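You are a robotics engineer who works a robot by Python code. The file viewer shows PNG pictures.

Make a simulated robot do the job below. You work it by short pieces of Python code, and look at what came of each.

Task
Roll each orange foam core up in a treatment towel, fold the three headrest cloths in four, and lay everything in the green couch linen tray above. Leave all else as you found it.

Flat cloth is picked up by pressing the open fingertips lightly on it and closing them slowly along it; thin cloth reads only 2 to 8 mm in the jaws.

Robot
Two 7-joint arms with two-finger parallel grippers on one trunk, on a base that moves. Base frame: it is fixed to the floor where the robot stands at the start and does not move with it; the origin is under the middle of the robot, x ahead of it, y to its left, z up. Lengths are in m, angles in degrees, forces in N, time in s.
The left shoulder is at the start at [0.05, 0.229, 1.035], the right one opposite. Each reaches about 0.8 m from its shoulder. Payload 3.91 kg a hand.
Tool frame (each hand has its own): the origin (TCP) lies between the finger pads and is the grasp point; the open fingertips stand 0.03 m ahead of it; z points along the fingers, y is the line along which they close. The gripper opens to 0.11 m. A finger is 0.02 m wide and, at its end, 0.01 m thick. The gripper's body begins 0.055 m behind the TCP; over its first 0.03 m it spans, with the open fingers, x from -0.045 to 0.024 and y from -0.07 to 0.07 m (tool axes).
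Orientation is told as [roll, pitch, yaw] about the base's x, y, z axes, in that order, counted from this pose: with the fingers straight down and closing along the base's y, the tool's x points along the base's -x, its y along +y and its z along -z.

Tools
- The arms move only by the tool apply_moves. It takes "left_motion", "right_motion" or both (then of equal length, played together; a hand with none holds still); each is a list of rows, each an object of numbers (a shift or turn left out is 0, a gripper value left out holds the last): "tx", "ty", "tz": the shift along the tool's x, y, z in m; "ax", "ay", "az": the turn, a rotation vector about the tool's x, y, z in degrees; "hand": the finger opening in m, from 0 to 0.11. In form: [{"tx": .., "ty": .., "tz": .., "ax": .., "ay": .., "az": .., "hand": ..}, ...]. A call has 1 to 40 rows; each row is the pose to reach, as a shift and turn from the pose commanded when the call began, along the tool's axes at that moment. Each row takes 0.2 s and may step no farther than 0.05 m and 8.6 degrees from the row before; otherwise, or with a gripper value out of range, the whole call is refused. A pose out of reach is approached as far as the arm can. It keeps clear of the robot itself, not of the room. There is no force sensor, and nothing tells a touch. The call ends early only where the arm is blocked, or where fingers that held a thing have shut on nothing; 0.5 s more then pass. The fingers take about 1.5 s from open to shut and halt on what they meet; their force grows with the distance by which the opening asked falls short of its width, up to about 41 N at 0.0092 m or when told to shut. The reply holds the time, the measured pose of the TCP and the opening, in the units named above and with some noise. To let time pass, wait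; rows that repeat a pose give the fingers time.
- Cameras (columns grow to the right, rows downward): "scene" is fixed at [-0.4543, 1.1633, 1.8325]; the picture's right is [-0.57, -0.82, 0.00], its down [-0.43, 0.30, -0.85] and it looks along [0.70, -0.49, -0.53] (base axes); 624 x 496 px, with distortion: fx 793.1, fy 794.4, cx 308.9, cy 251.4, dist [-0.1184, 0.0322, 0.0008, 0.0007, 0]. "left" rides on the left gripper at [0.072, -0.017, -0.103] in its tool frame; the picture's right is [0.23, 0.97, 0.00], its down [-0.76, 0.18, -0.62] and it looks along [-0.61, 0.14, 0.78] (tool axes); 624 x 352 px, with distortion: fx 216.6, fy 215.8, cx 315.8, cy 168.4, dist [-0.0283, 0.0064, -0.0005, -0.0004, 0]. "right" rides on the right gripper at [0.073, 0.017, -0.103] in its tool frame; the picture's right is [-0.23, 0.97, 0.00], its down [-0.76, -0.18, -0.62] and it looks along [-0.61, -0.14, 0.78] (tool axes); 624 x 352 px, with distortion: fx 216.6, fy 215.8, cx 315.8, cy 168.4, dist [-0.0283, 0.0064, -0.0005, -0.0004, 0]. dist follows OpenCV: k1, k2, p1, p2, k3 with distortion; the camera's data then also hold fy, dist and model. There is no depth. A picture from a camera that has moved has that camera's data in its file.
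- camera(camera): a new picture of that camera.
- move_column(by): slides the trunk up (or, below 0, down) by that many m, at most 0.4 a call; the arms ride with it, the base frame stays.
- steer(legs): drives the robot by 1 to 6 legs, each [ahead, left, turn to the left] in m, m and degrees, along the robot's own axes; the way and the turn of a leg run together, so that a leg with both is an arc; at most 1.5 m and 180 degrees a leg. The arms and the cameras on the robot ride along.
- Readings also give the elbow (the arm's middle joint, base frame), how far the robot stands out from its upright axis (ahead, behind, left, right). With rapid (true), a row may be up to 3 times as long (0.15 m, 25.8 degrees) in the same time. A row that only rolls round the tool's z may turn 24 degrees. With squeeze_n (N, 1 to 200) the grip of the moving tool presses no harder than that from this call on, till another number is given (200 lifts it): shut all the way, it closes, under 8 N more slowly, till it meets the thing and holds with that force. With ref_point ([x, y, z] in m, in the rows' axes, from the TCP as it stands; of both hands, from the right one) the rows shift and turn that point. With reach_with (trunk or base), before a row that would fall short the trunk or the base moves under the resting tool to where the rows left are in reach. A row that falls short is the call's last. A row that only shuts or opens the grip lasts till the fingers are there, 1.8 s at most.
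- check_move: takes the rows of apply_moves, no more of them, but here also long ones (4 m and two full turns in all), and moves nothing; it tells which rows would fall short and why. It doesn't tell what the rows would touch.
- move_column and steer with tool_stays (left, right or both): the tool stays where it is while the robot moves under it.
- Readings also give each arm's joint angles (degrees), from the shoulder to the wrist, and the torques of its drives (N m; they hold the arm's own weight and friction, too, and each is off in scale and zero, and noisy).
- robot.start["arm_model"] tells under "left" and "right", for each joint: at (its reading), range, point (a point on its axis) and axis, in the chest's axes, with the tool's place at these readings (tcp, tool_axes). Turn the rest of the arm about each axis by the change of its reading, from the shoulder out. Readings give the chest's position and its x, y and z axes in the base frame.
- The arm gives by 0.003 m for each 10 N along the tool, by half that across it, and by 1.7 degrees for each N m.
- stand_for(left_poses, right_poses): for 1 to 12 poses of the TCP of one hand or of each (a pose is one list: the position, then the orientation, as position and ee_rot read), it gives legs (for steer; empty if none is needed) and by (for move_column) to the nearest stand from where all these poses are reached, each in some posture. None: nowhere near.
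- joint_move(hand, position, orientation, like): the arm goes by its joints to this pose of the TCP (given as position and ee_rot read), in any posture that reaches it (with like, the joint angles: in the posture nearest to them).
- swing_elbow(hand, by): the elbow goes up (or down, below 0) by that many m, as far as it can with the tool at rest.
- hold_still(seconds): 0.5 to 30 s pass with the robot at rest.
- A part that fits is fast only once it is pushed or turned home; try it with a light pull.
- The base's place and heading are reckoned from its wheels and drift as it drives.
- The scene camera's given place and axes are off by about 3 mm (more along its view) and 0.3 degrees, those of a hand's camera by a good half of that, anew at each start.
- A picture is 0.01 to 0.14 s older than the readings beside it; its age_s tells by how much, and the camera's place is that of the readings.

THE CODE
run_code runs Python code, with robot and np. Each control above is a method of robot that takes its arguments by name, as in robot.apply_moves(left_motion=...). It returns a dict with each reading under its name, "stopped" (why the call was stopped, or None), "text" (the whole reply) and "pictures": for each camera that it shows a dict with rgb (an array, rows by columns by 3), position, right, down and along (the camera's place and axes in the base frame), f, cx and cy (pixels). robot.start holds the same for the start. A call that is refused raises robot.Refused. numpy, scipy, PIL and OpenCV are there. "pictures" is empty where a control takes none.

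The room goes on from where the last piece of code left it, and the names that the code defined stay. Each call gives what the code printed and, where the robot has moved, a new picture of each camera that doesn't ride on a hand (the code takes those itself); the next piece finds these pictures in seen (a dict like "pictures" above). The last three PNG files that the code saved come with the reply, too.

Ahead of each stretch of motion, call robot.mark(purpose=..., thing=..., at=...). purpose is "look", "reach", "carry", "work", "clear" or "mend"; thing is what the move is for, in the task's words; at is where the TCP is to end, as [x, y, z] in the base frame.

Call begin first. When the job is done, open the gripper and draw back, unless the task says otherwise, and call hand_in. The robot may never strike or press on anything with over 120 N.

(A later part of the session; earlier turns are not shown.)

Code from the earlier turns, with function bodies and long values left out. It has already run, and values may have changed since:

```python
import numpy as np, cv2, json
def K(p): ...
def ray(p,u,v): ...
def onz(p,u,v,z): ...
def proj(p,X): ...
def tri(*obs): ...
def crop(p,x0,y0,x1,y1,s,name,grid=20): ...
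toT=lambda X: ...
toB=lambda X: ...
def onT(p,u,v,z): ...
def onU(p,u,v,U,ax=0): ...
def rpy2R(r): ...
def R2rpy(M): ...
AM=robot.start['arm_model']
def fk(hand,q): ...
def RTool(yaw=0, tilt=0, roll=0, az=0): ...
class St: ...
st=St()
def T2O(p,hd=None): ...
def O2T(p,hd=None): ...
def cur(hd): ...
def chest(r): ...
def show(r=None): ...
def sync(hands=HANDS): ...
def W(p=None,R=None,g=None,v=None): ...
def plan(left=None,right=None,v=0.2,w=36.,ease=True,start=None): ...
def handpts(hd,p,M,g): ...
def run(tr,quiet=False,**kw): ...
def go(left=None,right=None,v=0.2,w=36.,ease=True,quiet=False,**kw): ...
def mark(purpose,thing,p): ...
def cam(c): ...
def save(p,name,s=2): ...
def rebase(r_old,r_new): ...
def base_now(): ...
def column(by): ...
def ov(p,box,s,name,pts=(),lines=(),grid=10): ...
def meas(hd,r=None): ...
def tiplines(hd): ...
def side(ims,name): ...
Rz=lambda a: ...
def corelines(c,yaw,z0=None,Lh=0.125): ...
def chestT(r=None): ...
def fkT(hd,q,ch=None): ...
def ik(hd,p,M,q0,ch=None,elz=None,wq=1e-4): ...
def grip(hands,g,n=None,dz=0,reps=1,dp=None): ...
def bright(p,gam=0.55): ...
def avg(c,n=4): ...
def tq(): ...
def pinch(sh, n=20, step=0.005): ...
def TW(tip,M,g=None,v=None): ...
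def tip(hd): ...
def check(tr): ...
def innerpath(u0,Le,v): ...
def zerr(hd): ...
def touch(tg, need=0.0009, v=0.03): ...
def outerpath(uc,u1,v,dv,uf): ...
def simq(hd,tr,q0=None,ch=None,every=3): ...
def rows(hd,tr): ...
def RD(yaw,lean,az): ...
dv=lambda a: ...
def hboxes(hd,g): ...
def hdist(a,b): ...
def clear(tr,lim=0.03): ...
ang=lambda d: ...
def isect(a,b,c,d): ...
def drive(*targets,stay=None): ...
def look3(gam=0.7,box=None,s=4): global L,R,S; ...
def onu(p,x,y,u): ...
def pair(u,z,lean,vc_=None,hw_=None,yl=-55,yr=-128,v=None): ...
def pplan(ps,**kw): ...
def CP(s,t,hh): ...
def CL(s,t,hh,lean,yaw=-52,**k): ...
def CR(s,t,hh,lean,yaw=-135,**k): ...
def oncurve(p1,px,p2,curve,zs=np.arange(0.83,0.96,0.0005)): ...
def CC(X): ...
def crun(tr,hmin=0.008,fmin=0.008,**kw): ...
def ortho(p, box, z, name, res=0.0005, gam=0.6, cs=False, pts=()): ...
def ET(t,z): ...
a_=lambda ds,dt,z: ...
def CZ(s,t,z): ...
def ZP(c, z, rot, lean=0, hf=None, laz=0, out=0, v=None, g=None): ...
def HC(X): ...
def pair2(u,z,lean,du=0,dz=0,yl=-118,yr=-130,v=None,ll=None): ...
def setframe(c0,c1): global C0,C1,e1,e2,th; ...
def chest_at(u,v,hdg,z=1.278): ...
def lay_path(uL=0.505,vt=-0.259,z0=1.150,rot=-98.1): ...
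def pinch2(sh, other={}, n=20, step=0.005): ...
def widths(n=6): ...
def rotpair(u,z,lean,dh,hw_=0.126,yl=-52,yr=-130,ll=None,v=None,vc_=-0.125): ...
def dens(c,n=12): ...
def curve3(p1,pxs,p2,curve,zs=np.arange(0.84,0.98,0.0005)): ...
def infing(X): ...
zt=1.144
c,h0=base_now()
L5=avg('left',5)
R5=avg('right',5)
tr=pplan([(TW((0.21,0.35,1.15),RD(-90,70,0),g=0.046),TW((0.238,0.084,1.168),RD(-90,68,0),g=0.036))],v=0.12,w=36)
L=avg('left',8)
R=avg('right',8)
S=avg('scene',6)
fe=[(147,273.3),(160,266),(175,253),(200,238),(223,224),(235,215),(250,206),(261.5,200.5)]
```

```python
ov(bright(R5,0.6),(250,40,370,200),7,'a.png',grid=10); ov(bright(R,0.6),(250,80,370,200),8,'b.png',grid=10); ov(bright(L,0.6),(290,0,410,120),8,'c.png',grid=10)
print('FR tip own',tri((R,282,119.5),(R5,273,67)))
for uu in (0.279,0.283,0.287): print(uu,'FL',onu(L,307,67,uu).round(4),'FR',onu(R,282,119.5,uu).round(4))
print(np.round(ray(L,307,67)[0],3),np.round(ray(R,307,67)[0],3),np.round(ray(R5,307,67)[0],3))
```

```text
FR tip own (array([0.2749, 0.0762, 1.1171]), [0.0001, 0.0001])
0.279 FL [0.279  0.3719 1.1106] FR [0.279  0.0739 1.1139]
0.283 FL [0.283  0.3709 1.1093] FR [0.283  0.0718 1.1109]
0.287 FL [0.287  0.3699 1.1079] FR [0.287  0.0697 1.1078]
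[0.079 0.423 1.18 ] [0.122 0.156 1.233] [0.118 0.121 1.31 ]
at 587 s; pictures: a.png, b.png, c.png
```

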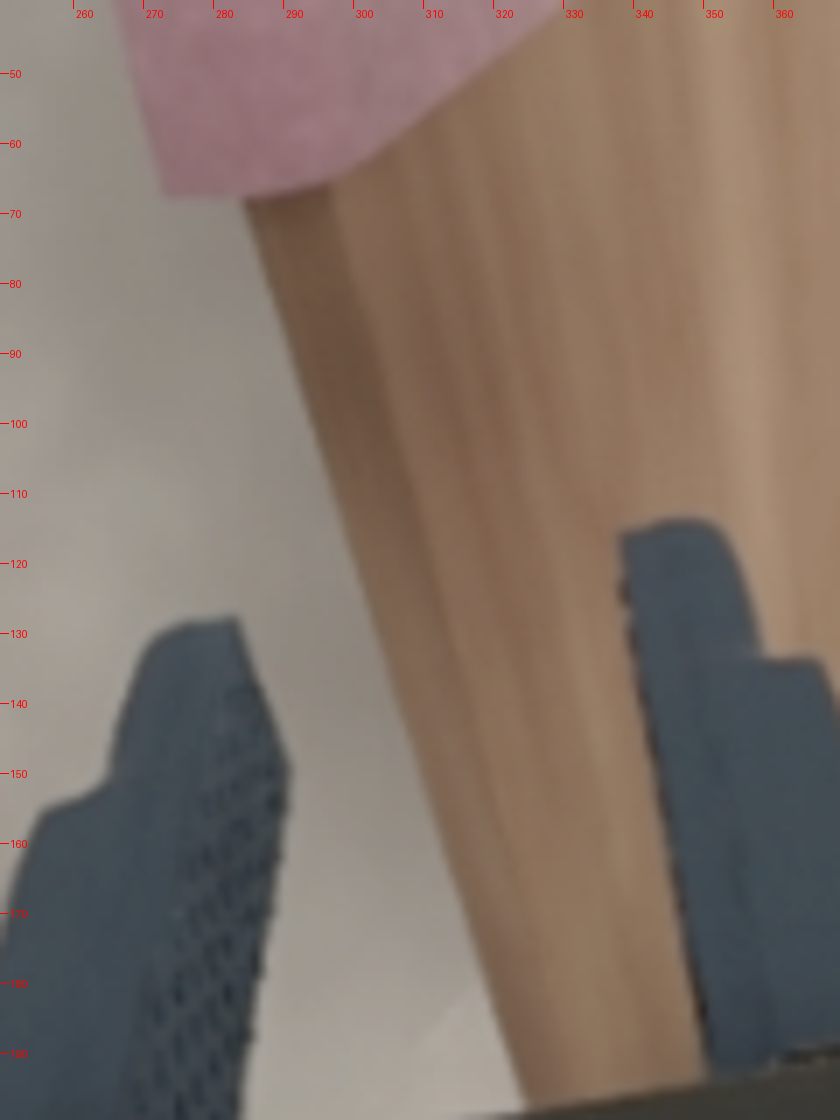

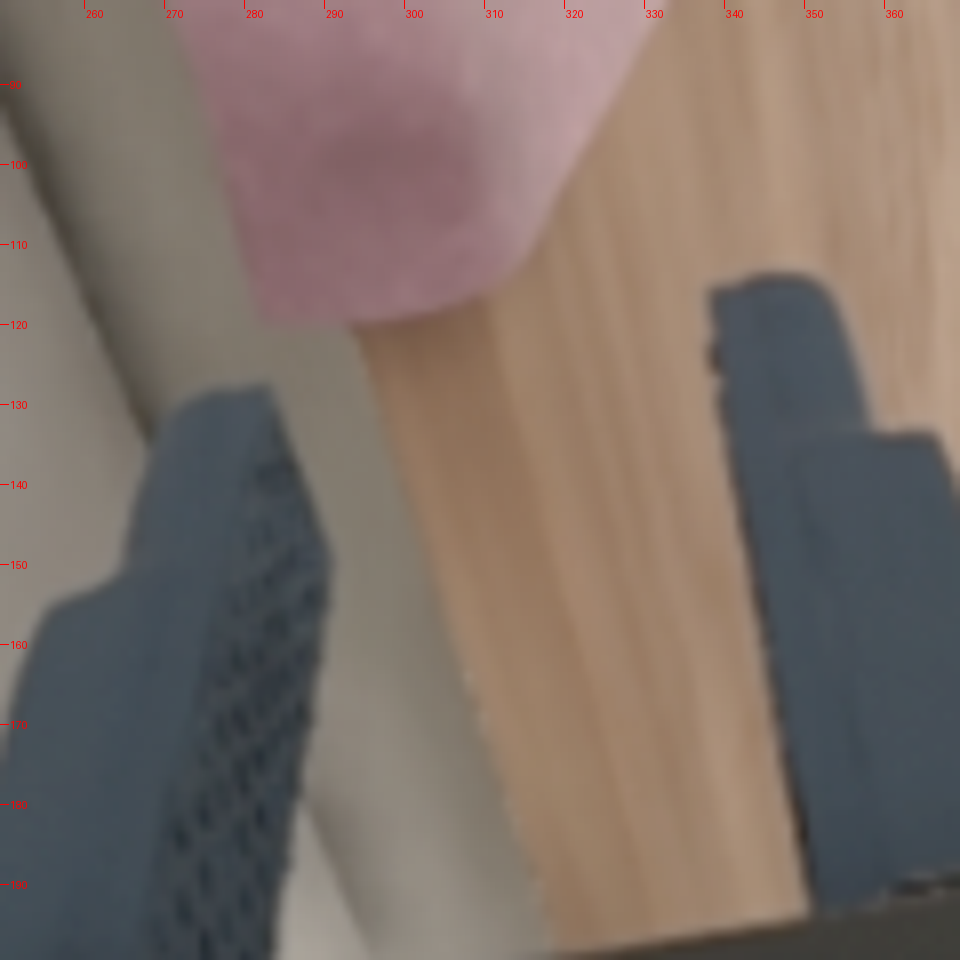

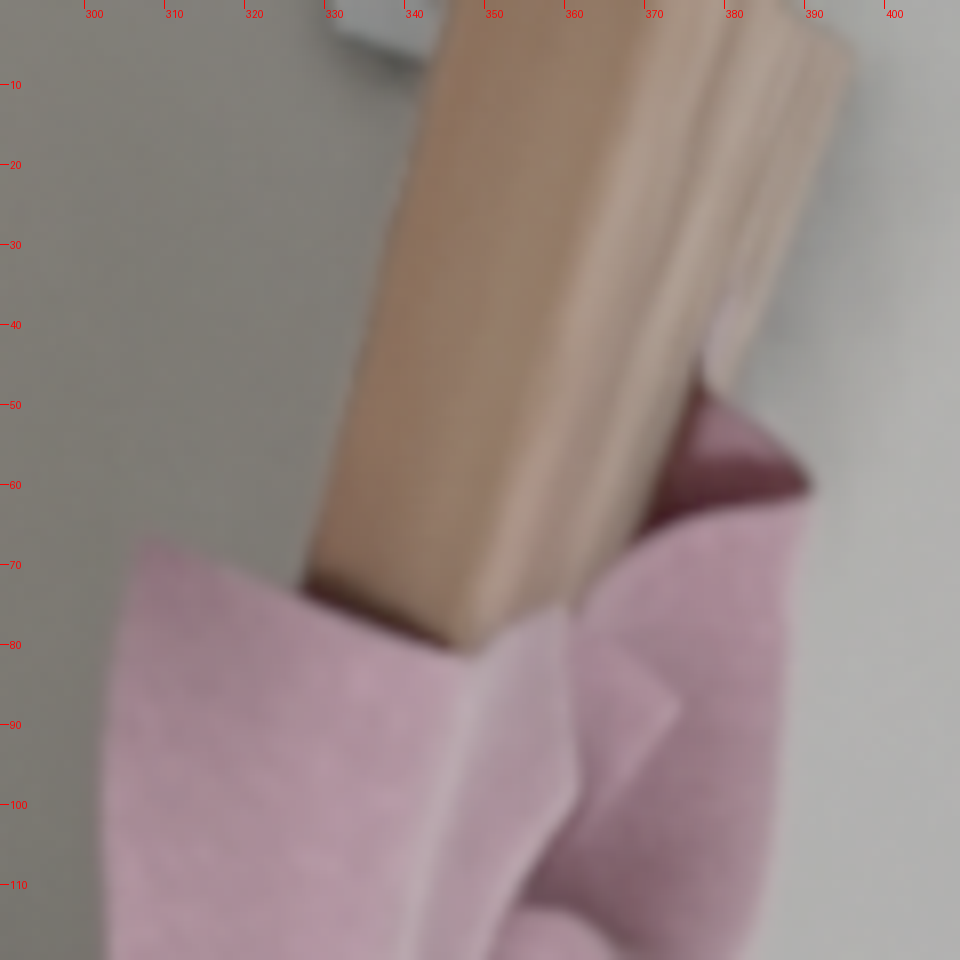

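```python
def fitline(obs):
    A=[];b=[]
    for p,x,y in obs:
        o,d=ray(p,x,y); n=np.array([-d[2],d[0]]); n/=np.linalg.norm(n); A.append(n); b.append(n@o[[0,2]])
    s=np.linalg.lstsq(np.array(A),np.array(b),rcond=None)[0]; return s.round(4),(np.array(A)@s-b).round(4)
print('R bottom',fitline([(R5,284.5,68),(R5,305,135),(R,294,121),(R,305,155)]))
print('R top',fitline([(R5,297,68),(R5,311,120),(R,311,118),(R,318,150)]))
for uu in (0.288,0.292,0.296): print('L',uu,'top',onu(L,350,68,uu).round(4),'bottom',onu(L,329,68,uu).round(4),'end',onu(L,368,0,uu).round(4))
for ln in (75,82,90):
    for hd,p in (('left',(0.295,0.362,1.13)),('right',(0.29,0.084,1.135))):
        M=RD(-90,ln,0); q,e,pts=ik(hd,np.array(p)-0.03*M[:,2],M,st.r[hd+'_joint angles']); print(ln,hd,q.round(0),round(e,4),pts[3].round(2))
print(AM['right']['range']); print(RD(-90,82,0).round(2))
```

```text
R bottom (array([0.287 , 1.1211]), array([ 0.0004, -0.0004,  0.    , -0.    ]))
R top (array([0.2863, 1.14  ]), array([ 0.0002, -0.0002, -0.0008,  0.0008]))
L 0.288 top [0.288  0.3811 1.1474] bottom [0.288  0.3752 1.1287] end [0.288  0.431  1.1449]
L 0.292 top [0.292  0.3803 1.1468] bottom [0.292  0.3743 1.1277] end [0.292  0.4311 1.1442]
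L 0.296 top [0.296  0.3795 1.1462] bottom [0.296  0.3734 1.1267] end [0.296  0.4313 1.1436]
75 left [ 69.  76. -82. 101.   6. -18.  -9.] 0.0 [-0.2   0.44  1.25]
75 right [ 104.  -18. -123.   75. -142.   82.   30.] 0.0 [ 0.07 -0.18  1.34]
82 left [ 52.  75. -67. 101. -21. -18.  13.] 0.0 [-0.21  0.43  1.22]
82 right [ 102.  -20. -127.   75. -148.   85.   34.] 0.0 [ 0.07 -0.17  1.33]
90 left [ 59.  74. -80.  99. -55. -26.  46.] 0.0 [-0.2   0.43  1.23]
90 right [  99.  -22. -131.   72. -155.   89.   38.] 0.0 [ 0.06 -0.16  1.31]
[[-66.0, 170.0], [-23.0, 147.0], [-147.0, 147.0], [2.0, 144.0], [-164.0, 164.0], [-115.0, 115.0], [-172.0, 172.0]]
[[-0.    0.14  0.99]
 [ 1.    0.    0.  ]
 [-0.    0.99 -0.14]]
at 587 s; pictures: none, as the robot has not moved
```

```python
def EP(u,v,z,g,ln=72,sp=None):
    M=RD(-90,ln,0); return TW(np.array([u,v,z])+g/2*M[:,1],M,g=g,v=sp)
vl,vr=0.362,0.0825
mark('reach','pink headrest cloth, both front corners',(0.24,0.22,1.157))
ps=[(EP(0.262,vl,1.099,0.066,sp=0.08),EP(0.258,vr,1.107,0.05,sp=0.08)),
    (EP(0.298,vl,1.098,0.066,sp=0.06),EP(0.290,vr,1.107,0.05,sp=0.06))]
tr=pplan(ps,v=0.08); check(tr); run(tr,quiet=True)
L=avg('left',4); R=avg('right',4); ov(bright(L,0.7),(220,30,420,190),5,'a.png',grid=20); ov(bright(R,0.7),(210,30,410,190),5,'b.png',grid=20); show()
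```

```text
rows 9 clear {('left', 'tip', 'shelf'): (0.0118, 8), ('right', 'tip', 'shelf'): (0.0056, 8)}
every row is in reach
t 589.1 stopped None | chest T [-0.276 -0.101  1.278] hdg 7.0 out [0.65, 0.3, 0.58, 0.3]
  left [0.2793 0.3622 1.1394] err mm [-0.3  0.2  0.7] deg [-0.1  0.3 -0.3] w 0.0659 q [82, 74, -95, 98, 18, -18, -18] elb [-0.19  0.44  1.26]
  right [0.2689 0.0822 1.1396] err mm [-0.3 -0.3 -0.4] deg [-0.2 -0.1 -0.1] w 0.05 q [103, -17, -122, 74, -140, 79, 27] elb [ 0.07 -0.18  1.34]
at 589 s; pictures: scene, a.png, b.png
```

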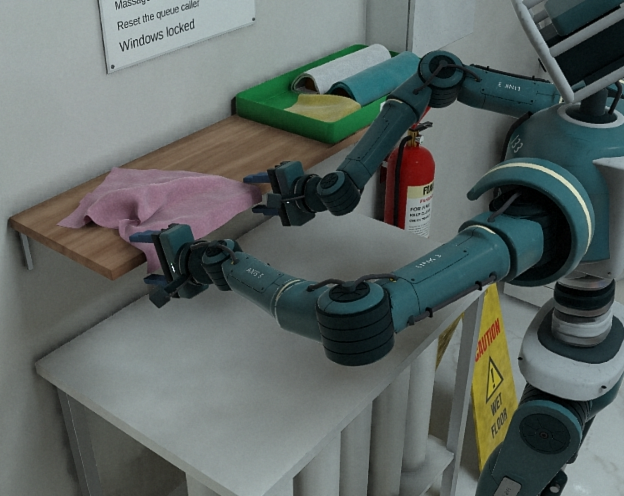

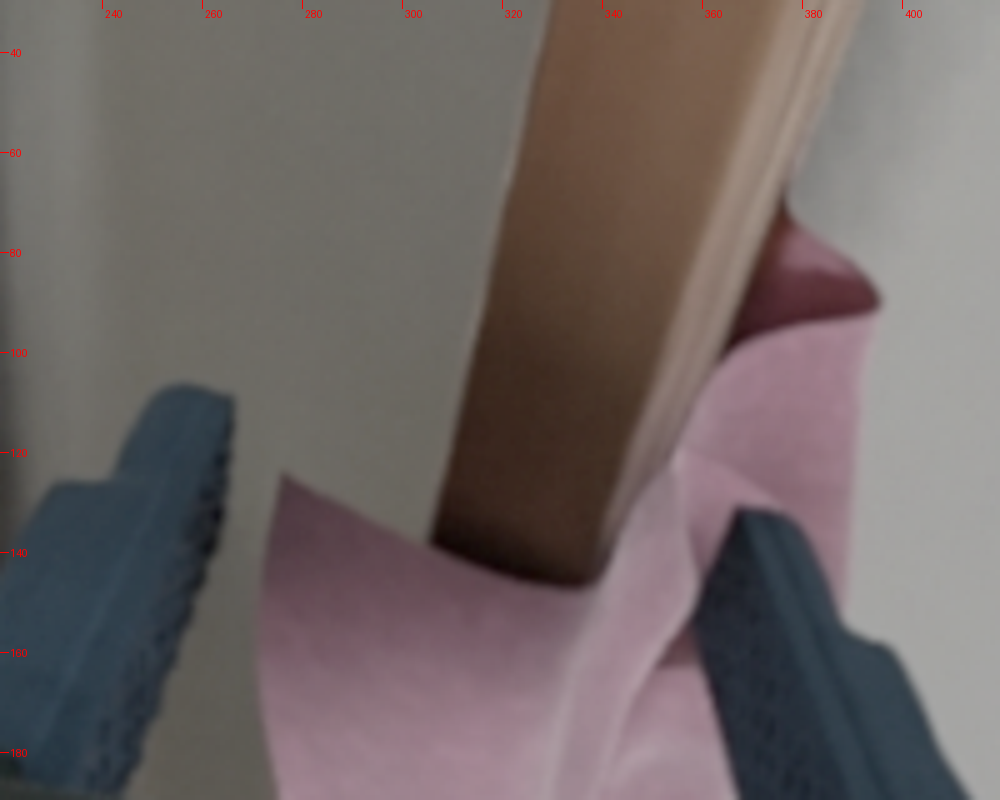

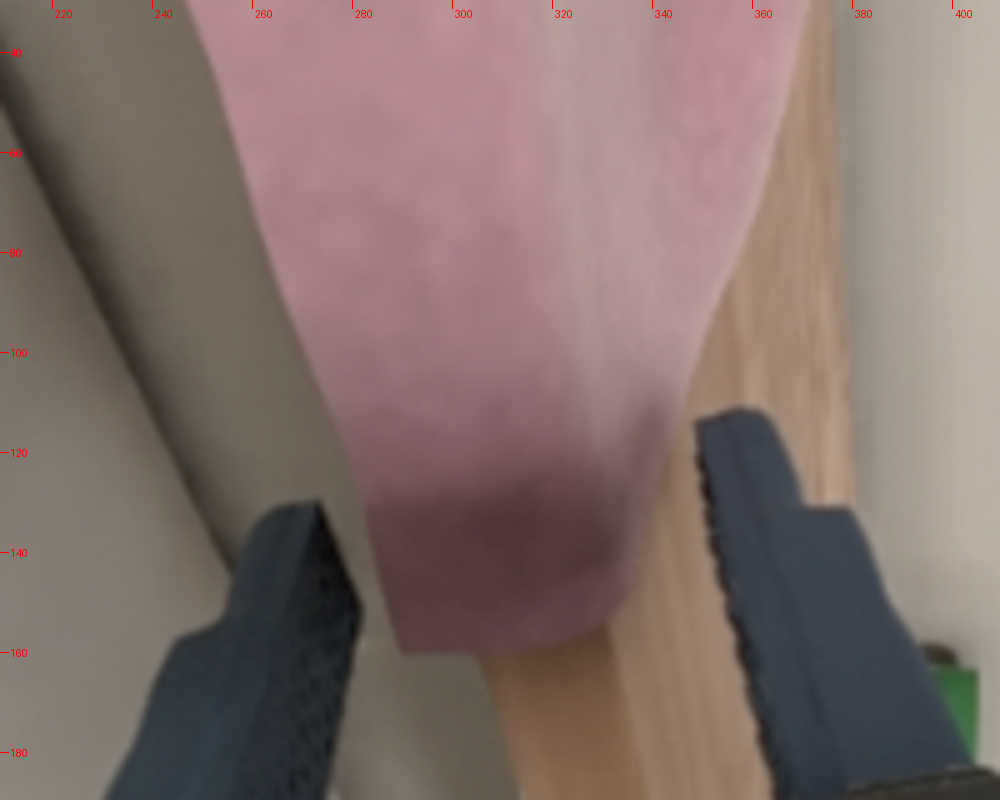

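```python
L6=L; R6=R
class P_: pass
print('FL',tri((L6,276,124),(S,147,273.3)))
print('FR',tri((R6,289.5,160),(R5,273,67)))
for hd,p,px in (('left',L6,(276,124)),('right',R6,(289.5,160))):
    pp,M,g=meas(hd); E=pp+0.03*M[:,2]-g/2*M[:,1]
    for uu in (0.272,0.277,0.282,0.287):
        X=onu(p,*px,uu); print(hd,X.round(4),'rel E (x,y,z tool)',(M.T@(X-E)).round(4))
print('R bottom',fitline([(R5,284.5,68),(R5,305,135),(R6,306,162),(R6,313,188)]))
print('R top',fitline([(R5,297,68),(R5,311,120),(R6,331,157),(R6,338,188)]))
print('L bottom',onu(L6,315,100,0.292).round(4),'top',onu(L6,352,100,0.292).round(4))
```

```text
FL (array([0.2891, 0.3656, 1.1085]), [0.0028, 0.0028])
FR (array([0.2741, 0.0764, 1.118 ]), [0.0002, 0.0002])
left [0.272  0.3786 1.1148] rel E (x,y,z tool) [ 0.0165  0.0073 -0.0293]
left [0.277  0.3757 1.1127] rel E (x,y,z tool) [ 0.0135  0.0069 -0.0239]
left [0.282  0.3727 1.1106] rel E (x,y,z tool) [ 0.0106  0.0065 -0.0185]
left [0.287  0.3698 1.1085] rel E (x,y,z tool) [ 0.0077  0.006  -0.0131]
right [0.272  0.0779 1.1193] rel E (x,y,z tool) [-0.0042  0.0067 -0.0208]
right [0.277  0.0739 1.1158] rel E (x,y,z tool) [-0.0082  0.0048 -0.0149]
right [0.282  0.0699 1.1123] rel E (x,y,z tool) [-0.0122  0.003  -0.0091]
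right [0.287  0.0659 1.1088] rel E (x,y,z tool) [-0.0161  0.0012 -0.0032]
R bottom (array([0.2871, 1.121 ]), array([ 0.0004, -0.0004, -0.0005,  0.0006]))
R top (array([0.2832, 1.1431]), array([ 0.0002, -0.0002, -0.    ,  0.    ]))
L bottom [0.292  0.3903 1.1276] top [0.292  0.3971 1.1472]
at 589 s; pictures: none, as the robot has not moved
```

```python
ps=[(EP(0.298,vl+.001,1.104,0.062),EP(0.288,vr,1.1125,0.047)),
    (EP(0.2845,vl+.001,1.110,0.054),EP(0.280,vr,1.118,0.041)),
    (EP(0.274,vl,1.120,0.044),EP(0.274,vr,1.1255,0.034)),
    (EP(0.2685,vl-.001,1.132,0.032),EP(0.271,vr-.001,1.135,0.025)),
    (EP(0.2665,vl-.002,1.146,0.016),EP(0.271,vr-.002,1.144,0.016))]
tr=pplan(ps,v=0.035); run(tr)
L=avg('left',5); R=avg('right',5); S=avg('scene',4); ov(bright(L,0.7),(240,60,400,190),6,'a.png',grid=20); ov(bright(R,0.7),(230,60,390,190),6,'b.png',grid=20); ov(S,(100,150,300,300),6,'c.png',grid=20)
```

```text
t 591.3 stopped None | chest T [-0.276 -0.101  1.278] hdg 7.0 out [0.6, 0.3, 0.59, 0.3]
  left [0.2406 0.3598 1.1634] err mm [ 0.2 -0.2  0.5] deg [0.2 0.1 0.2] w 0.0169 q [85, 81, -95, 108, 23, -22, -22] elb [-0.23  0.44  1.27]
  right [0.2453 0.0809 1.1612] err mm [0.3 0.4 0.3] deg [-0.2 -0.1  0. ] w 0.0173 q [107, -16, -119, 80, -138, 83, 28] elb [ 0.07 -0.19  1.35]
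at 591 s; pictures: scene, a.png, b.png, c.png
```

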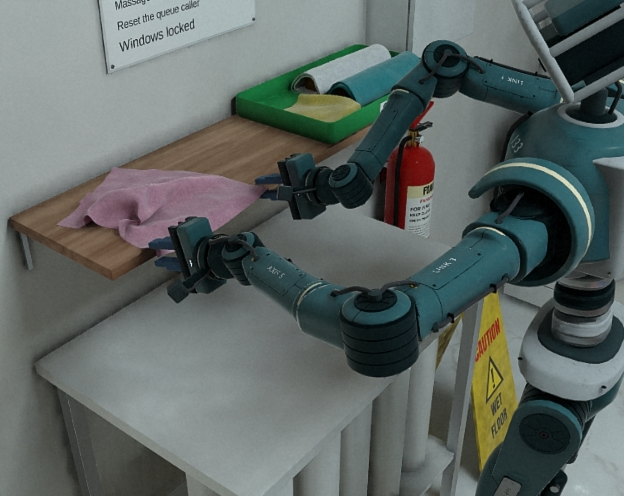

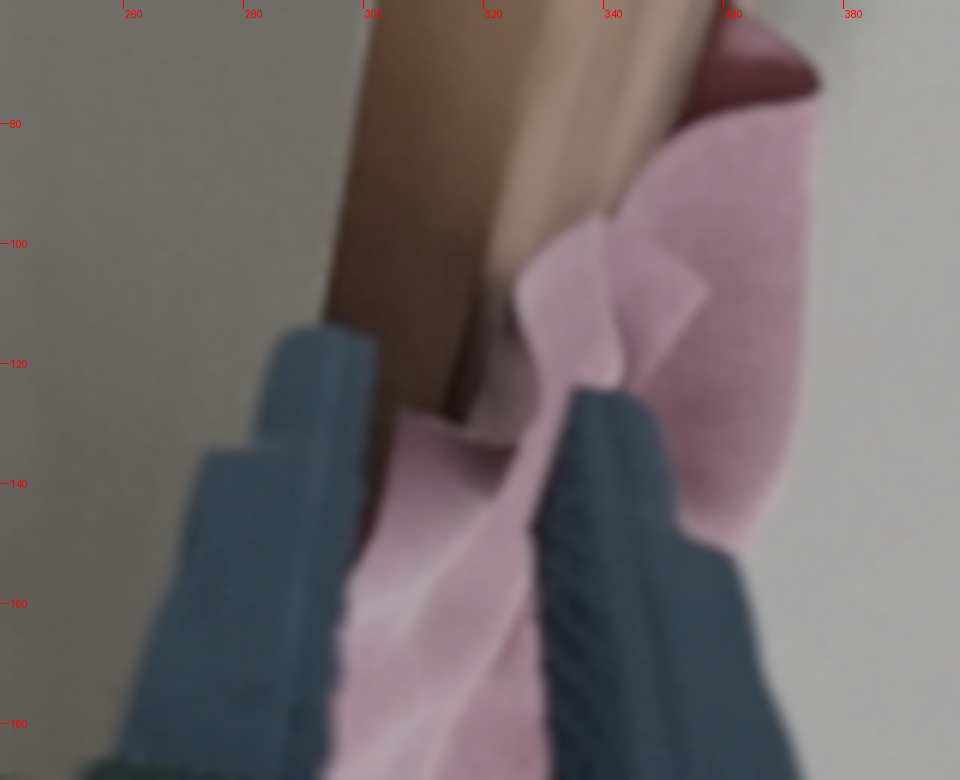

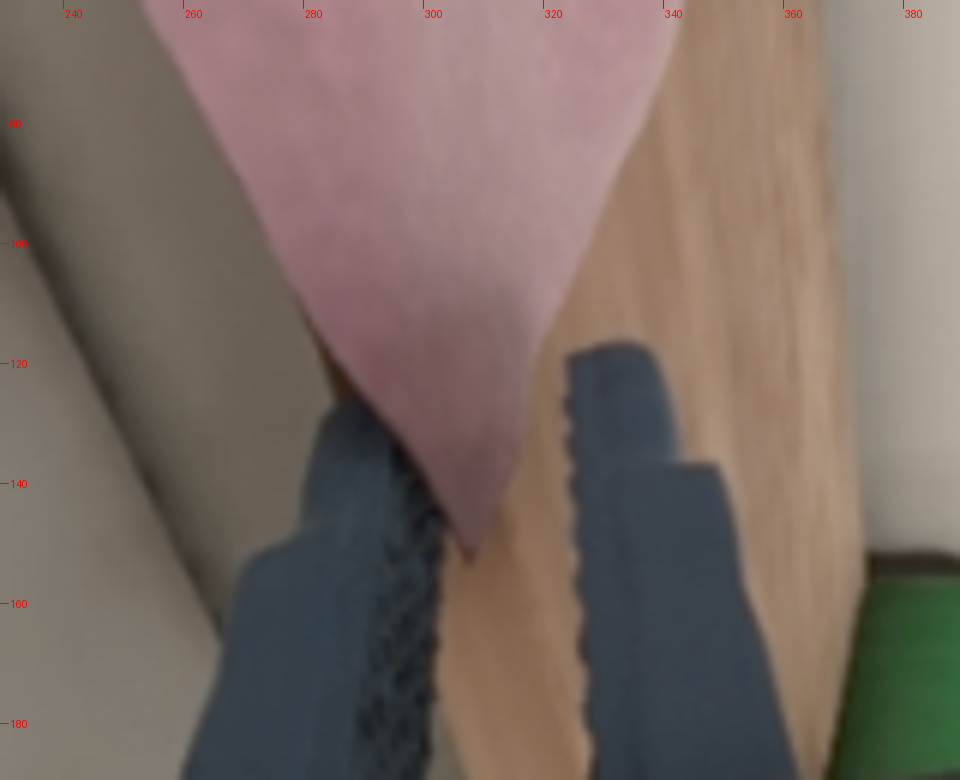

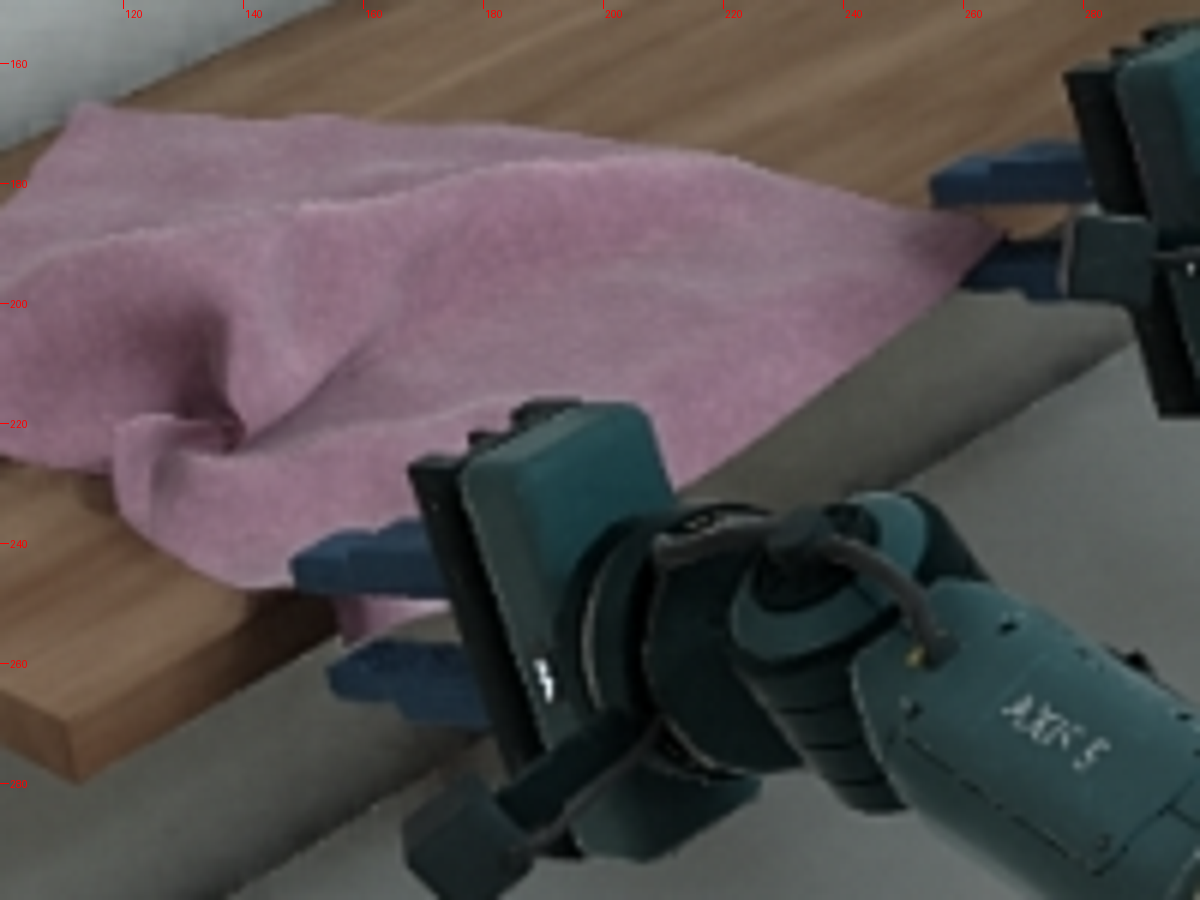

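```python
print('FL tip',tri((L,306,128),(S,156.5,257)))
print('FL kink',tri((L,327,133),(S,155.5,248)))
print('FL edge',tri((L,325,106),(S,141,247.5)))
print('FR tip',tri((R,308,153),(S,266.5,188)))
for hd,X in (('left',tri((L,306,128),(S,156.5,257))[0]),('right',tri((R,308,153),(S,266.5,188))[0])):
    pp,M,g=meas(hd); E=pp+0.03*M[:,2]-g/2*M[:,1]; print(hd,'E',E.round(4),(M.T@(X-E)).round(4))
pp,M,g=meas('right'); E=pp+0.03*M[:,2]-g/2*M[:,1]
for z in (1.146,1.149,1.152,1.155): X=onz(R,308,153,z); print(X.round(4),(M.T@(X-E)).round(4))
pp,M,g=meas('left'); E=pp+0.03*M[:,2]-g/2*M[:,1]
for uu in (0.262,0.27,0.278,0.286): X=onu(L,306,128,uu); print(X.round(4),(M.T@(X-E)).round(4))
L=avg('left',10); S=avg('scene',10)
ov(bright(L,0.6),(280,85,360,185),10,'a.png',grid=10); ov(bright(S,0.7),(125,228,190,278),16,'b.png',grid=10)
```

```text
FL tip (array([0.2641, 0.3612, 1.1485]), [0.0021, 0.0021])
FL kink (array([0.2673, 0.36  , 1.1631]), [0.0034, 0.0034])
FL edge (array([0.2994, 0.3644, 1.1524]), [0.0047, 0.0047])
FR tip (array([0.2965, 0.0451, 1.1319]), [0.0037, 0.0037])
left E [0.2665 0.3599 1.146 ] [ 0.0013  0.0016 -0.0031]
right E [0.2712 0.0809 1.1437] [-0.0357 -0.0036  0.0278]
[0.2647 0.0701 1.146 ] [-0.0108  0.0001 -0.0069]
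[0.2592 0.0741 1.149 ] [-0.0068  0.0013 -0.013 ]
[0.2538 0.0781 1.152 ] [-0.0027  0.0025 -0.0191]
[0.2484 0.0822 1.155 ] [ 0.0013  0.0037 -0.0252]
[0.262  0.3645 1.1482] [ 0.0046  0.0007 -0.005 ]
[0.27   0.3602 1.1462] [0.0003 0.0013 0.0032]
[0.278  0.3559 1.1443] [-0.0041  0.0019  0.0115]
[0.286  0.3516 1.1423] [-0.0084  0.0025  0.0197]
at 591 s; pictures: a.png, b.png
```

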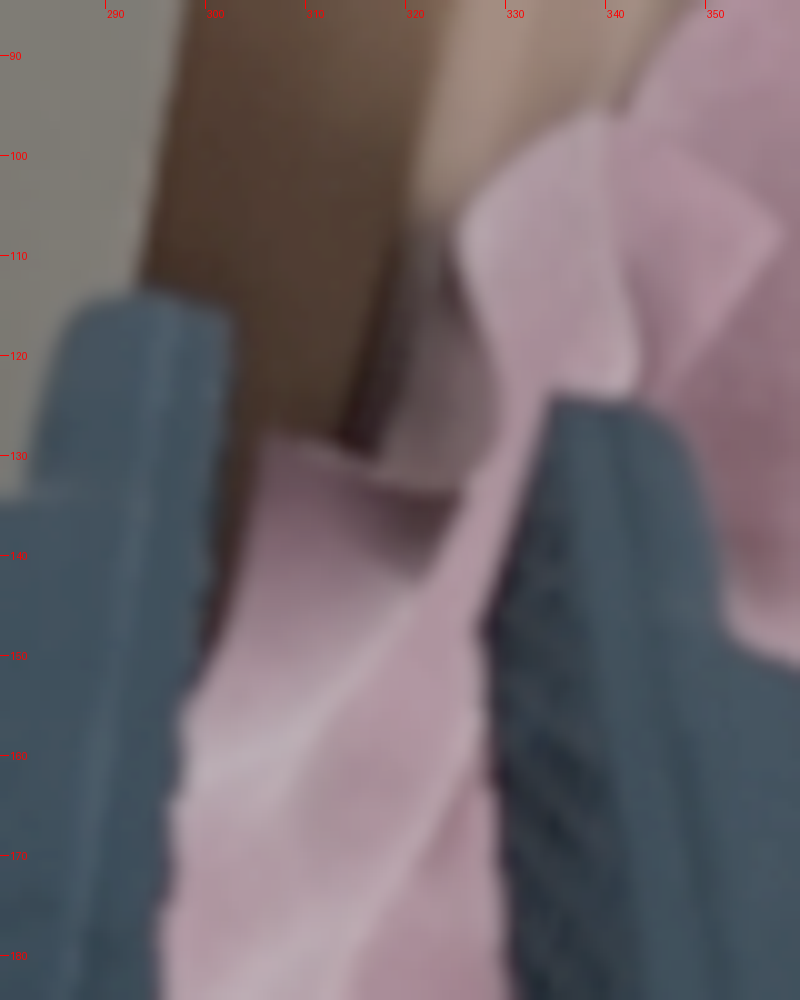

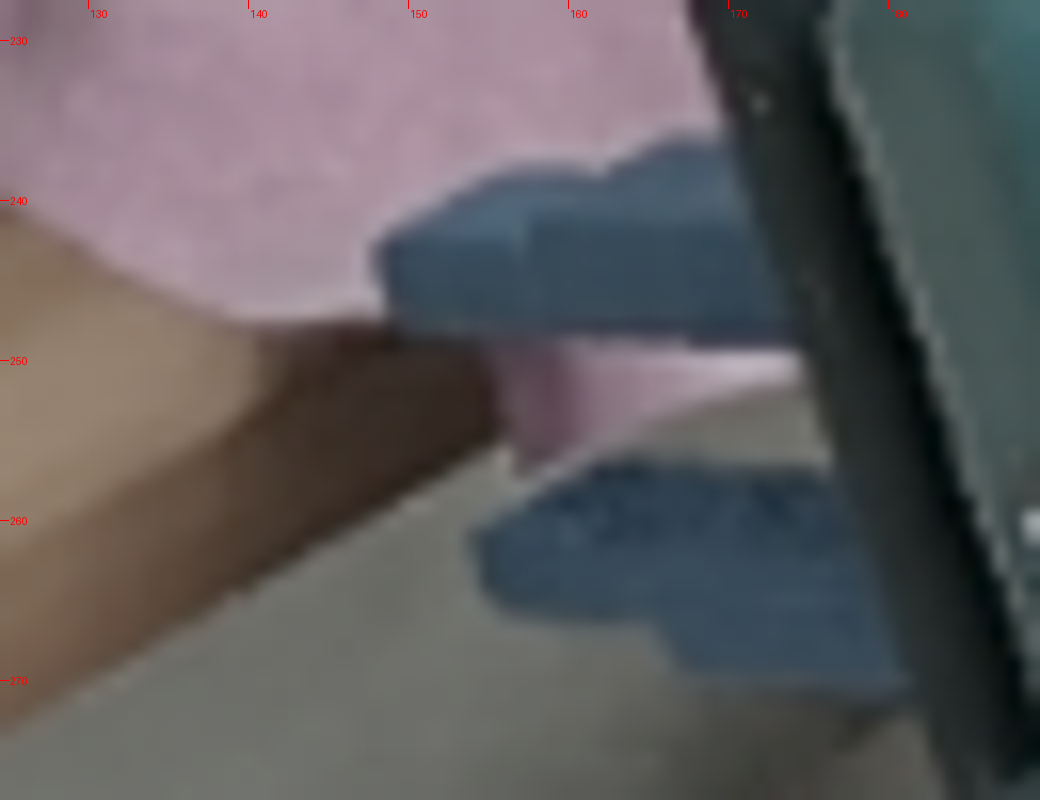

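```python
ps=[(EP(0.2685,0.351,1.1455,0.021),EP(0.2725,0.0805,1.145,0.008)),(EP(0.271,0.341,1.145,0.021),EP(0.273,0.0805,1.146,0.0))]
tr=pplan(ps,v=0.025)
for hd in tr: tr[hd]+=[tr[hd][-1]]
run(tr,squeeze_n=20)
L=avg('left',8); R=avg('right',5); S=avg('scene',8)
ov(bright(L,0.6),(270,70,370,190),8,'a.png',grid=10); ov(bright(S,0.7),(125,222,195,278),15,'b.png',grid=10); ov(bright(R,0.7),(230,60,390,190),6,'c.png',grid=20)
```

```text
t 593.1 stopped None | chest T [-0.276 -0.101  1.278] hdg 7.0 out [0.61, 0.3, 0.59, 0.3]
  left [0.2454 0.341  1.1643] err mm [-0.3 -0.   0. ] deg [0.2 0.1 0.2] w 0.0212 q [84, 79, -93, 109, 21, -25, -20] elb [-0.21  0.44  1.27]
  right [0.2444 0.0806 1.1554] err mm [-0.   0.1  0.1] deg [0.1 0.1 0.1] w 0.0018 q [106, -16, -119, 80, -139, 83, 28] elb [ 0.07 -0.19  1.35]
at 593 s; pictures: scene, a.png, b.png, c.png
```

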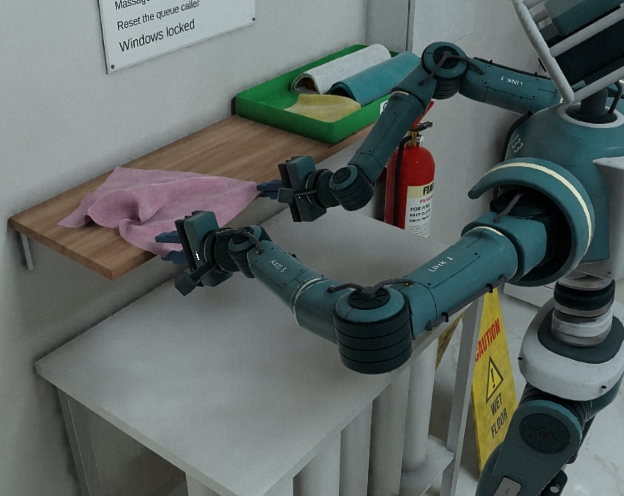

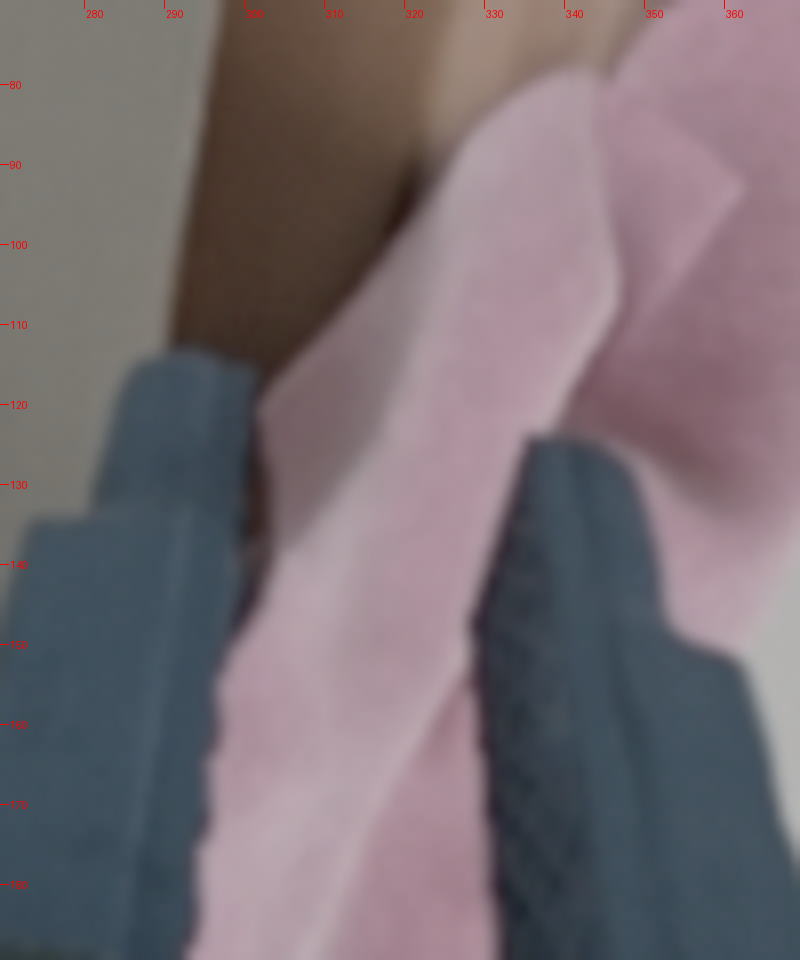

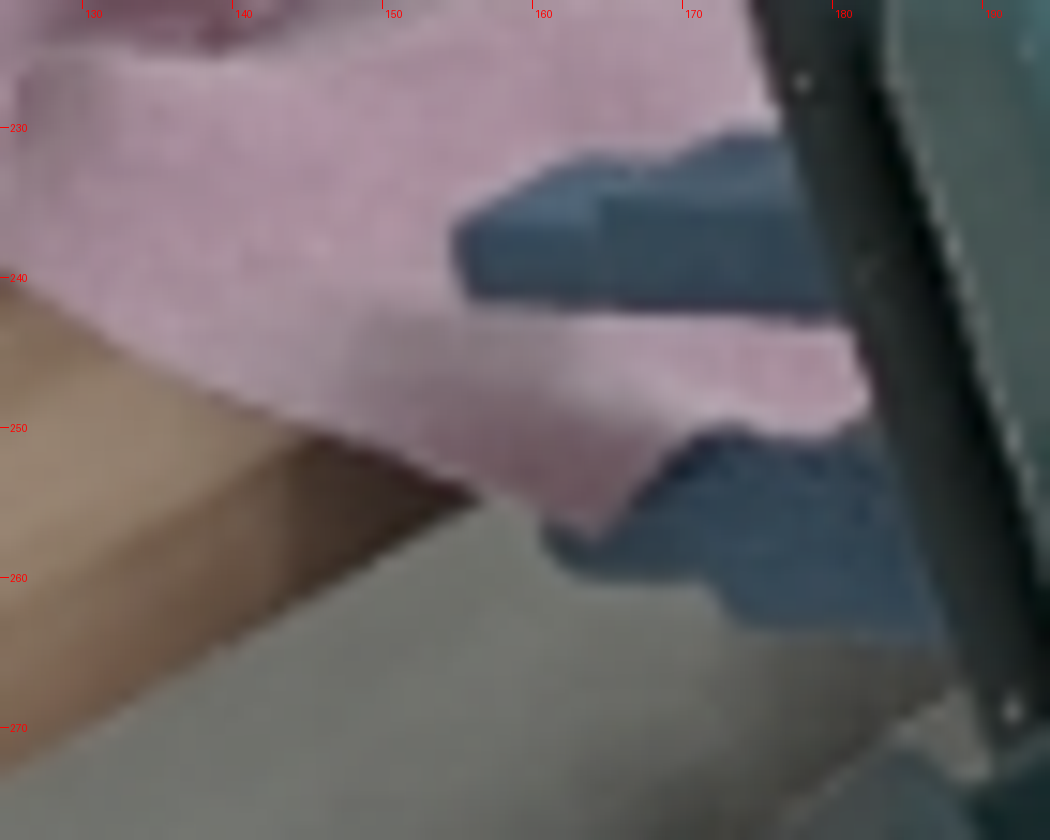

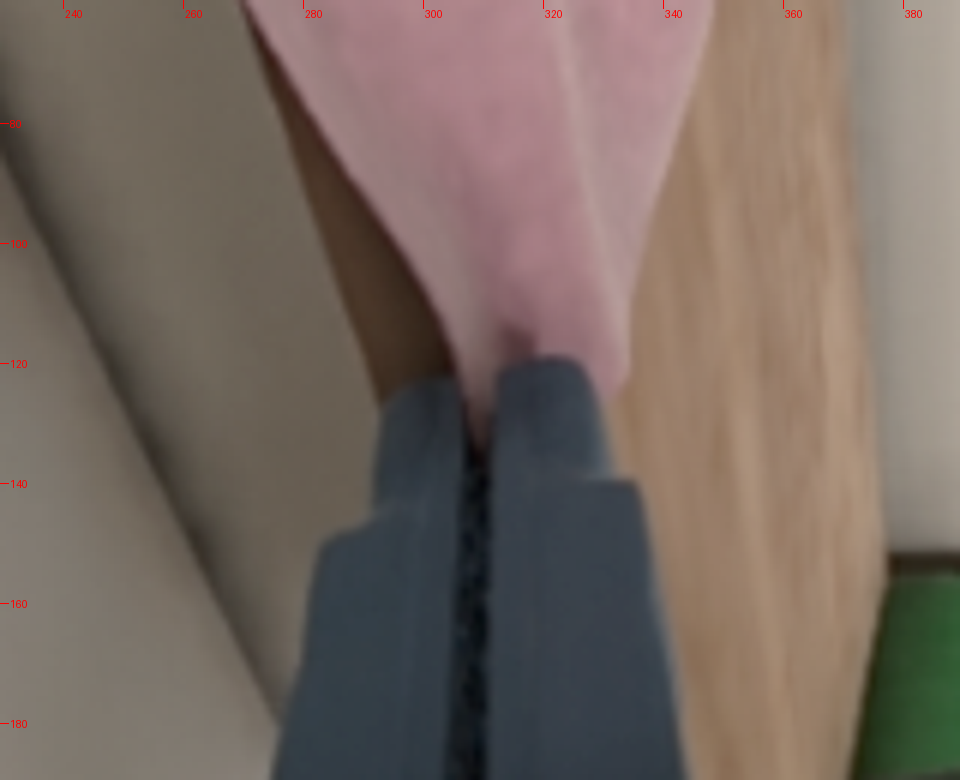

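```python
X=tri((L,301.5,120.5),(S,164,257.5)); pp,M,g=meas('left'); E=pp+0.03*M[:,2]-g/2*M[:,1]; print(X,(M.T@(X[0]-E)).round(4))
tr=plan(left=[EP(0.2765,0.3425,1.1445,0.014),EP(0.2775,0.3425,1.146,0.0)],v=0.02)
tr['left']+=[tr['left'][-1]]
run(tr,squeeze_n=20)
L=avg('left',6); S=avg('scene',6)
ov(bright(L,0.6),(270,70,370,190),8,'a.png',grid=10); ov(bright(S,0.7),(125,222,195,278),15,'b.png',grid=10)
```

```text
(array([0.2502, 0.3568, 1.1507]), [0.0018, 0.0018]) [ 0.0157 -0.0009 -0.0211]
t 594.2 stopped None | chest T [-0.276 -0.101  1.278] hdg 7.0 out [0.61, 0.3, 0.59, 0.3]
  left [0.2494 0.3426 1.1559] err mm [0.4 0.1 0.6] deg [0.2 0.1 0.2] w 0.0018 q [82, 78, -93, 108, 18, -24, -18] elb [-0.21  0.44  1.27]
  right [0.2443 0.0807 1.1553] err mm [-0.2  0.2  0. ] deg [0.1 0.1 0.1] w 0.0018 q [106, -16, -120, 80, -139, 83, 28] elb [ 0.07 -0.19  1.35]
at 594 s; pictures: scene, a.png, b.png
```

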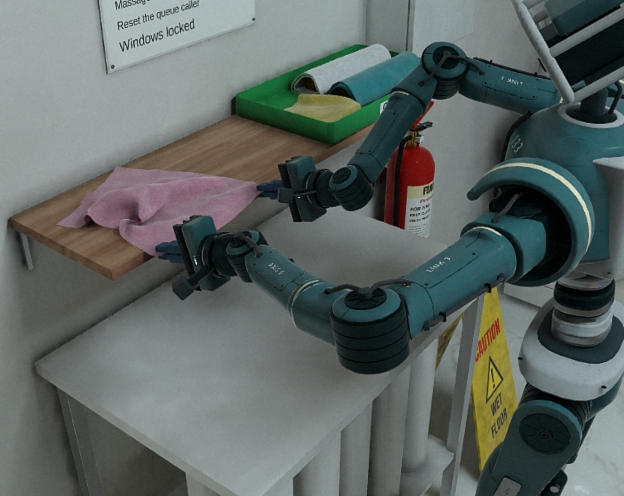

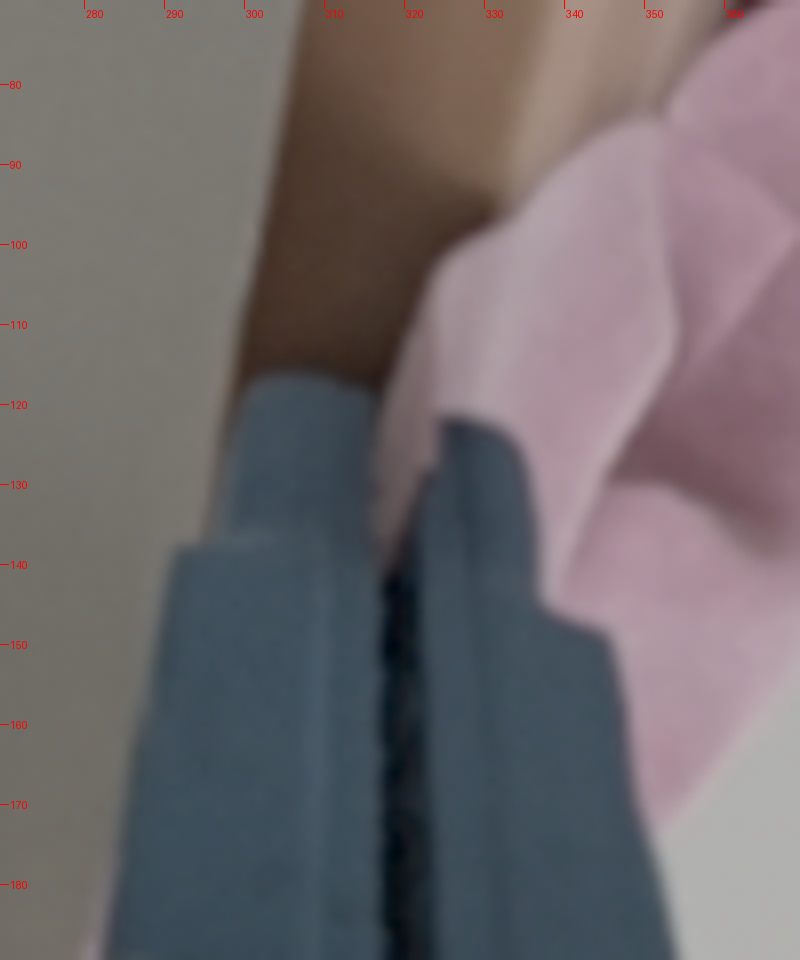

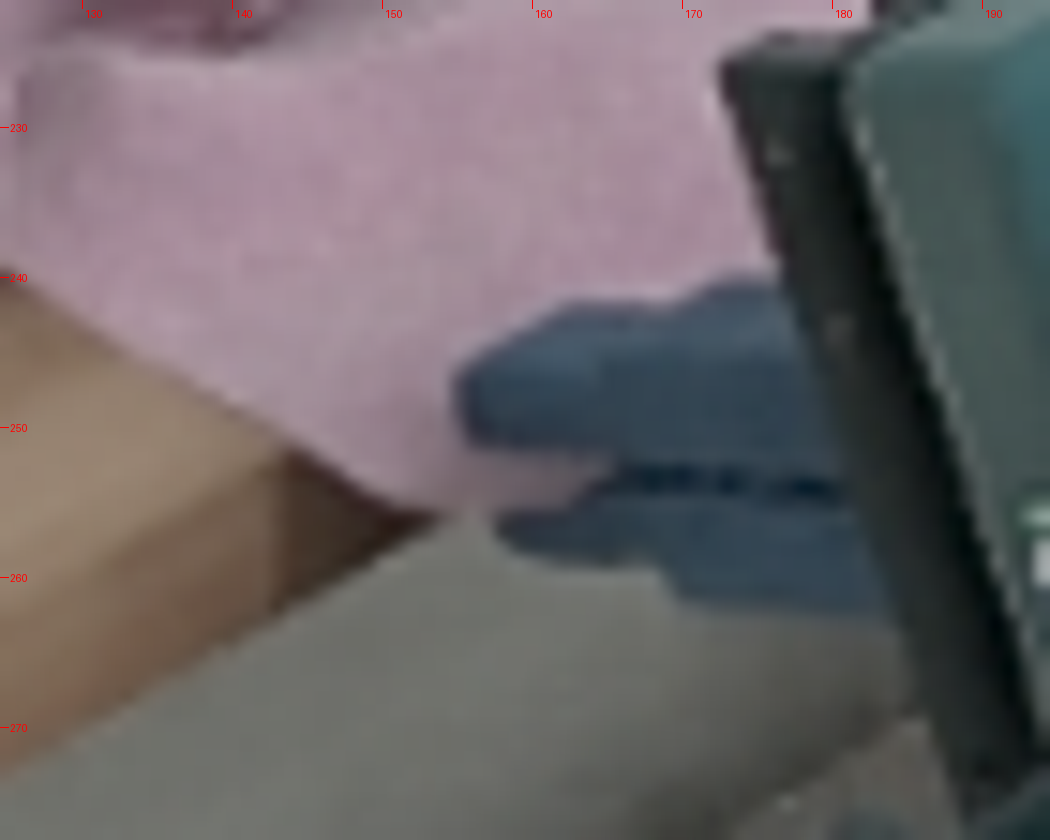

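```python
def PF(u,z,lean,vc_,hw_=0.134,du=0,v=None,ll=None,g=None):
    return TW((u,vc_+hw_,z),RD(-90,lean if ll is None else ll,0),v=v,g=g),TW((u+du,vc_-hw_,z),RD(-90,lean,0),v=v,g=g)
mark('carry','pink headrest cloth',(-0.02,-0.135,1.21))
tr=pplan([PF(0.215,1.195,58,0.19,0.132,v=0.09),PF(0.135,1.27,34,0.11),PF(0.05,1.255,6,-0.04),PF(-0.03,1.18,-20,-0.135,ll=-17,v=0.1)],v=0.13,w=28)
crun(tr)
look3(box=(330,100,530,360))
```

```text
rows 25 clear {('left', 'tip', 'shelf'): (0.0188, 0), ('right', 'tip', 'shelf'): (0.0221, 0)}
every row is in reach
t 599.8 stopped None | chest T [-0.276 -0.101  1.279] hdg 7.0 out [0.38, 0.3, 0.42, 0.55]
  left [-0.0216 -0.0009  1.2084] err mm [-0.3  0.1 -0.3] deg [-0.2 -0.1  0. ] w 0.0018 q [111, 29, -89, 121, 129, -92, -5] elb [-0.01  0.3   1.38]
  right [-0.0196 -0.2691  1.208 ] err mm [ 0.1 -0.1 -0.2] deg [-0.1 -0.1  0.1] w 0.0018 q [103, 60, -80, 132, -50, 103, -4] elb [-0.   -0.56  1.32]
at 600 s; pictures: scene, a.png, b.png, c.png
```

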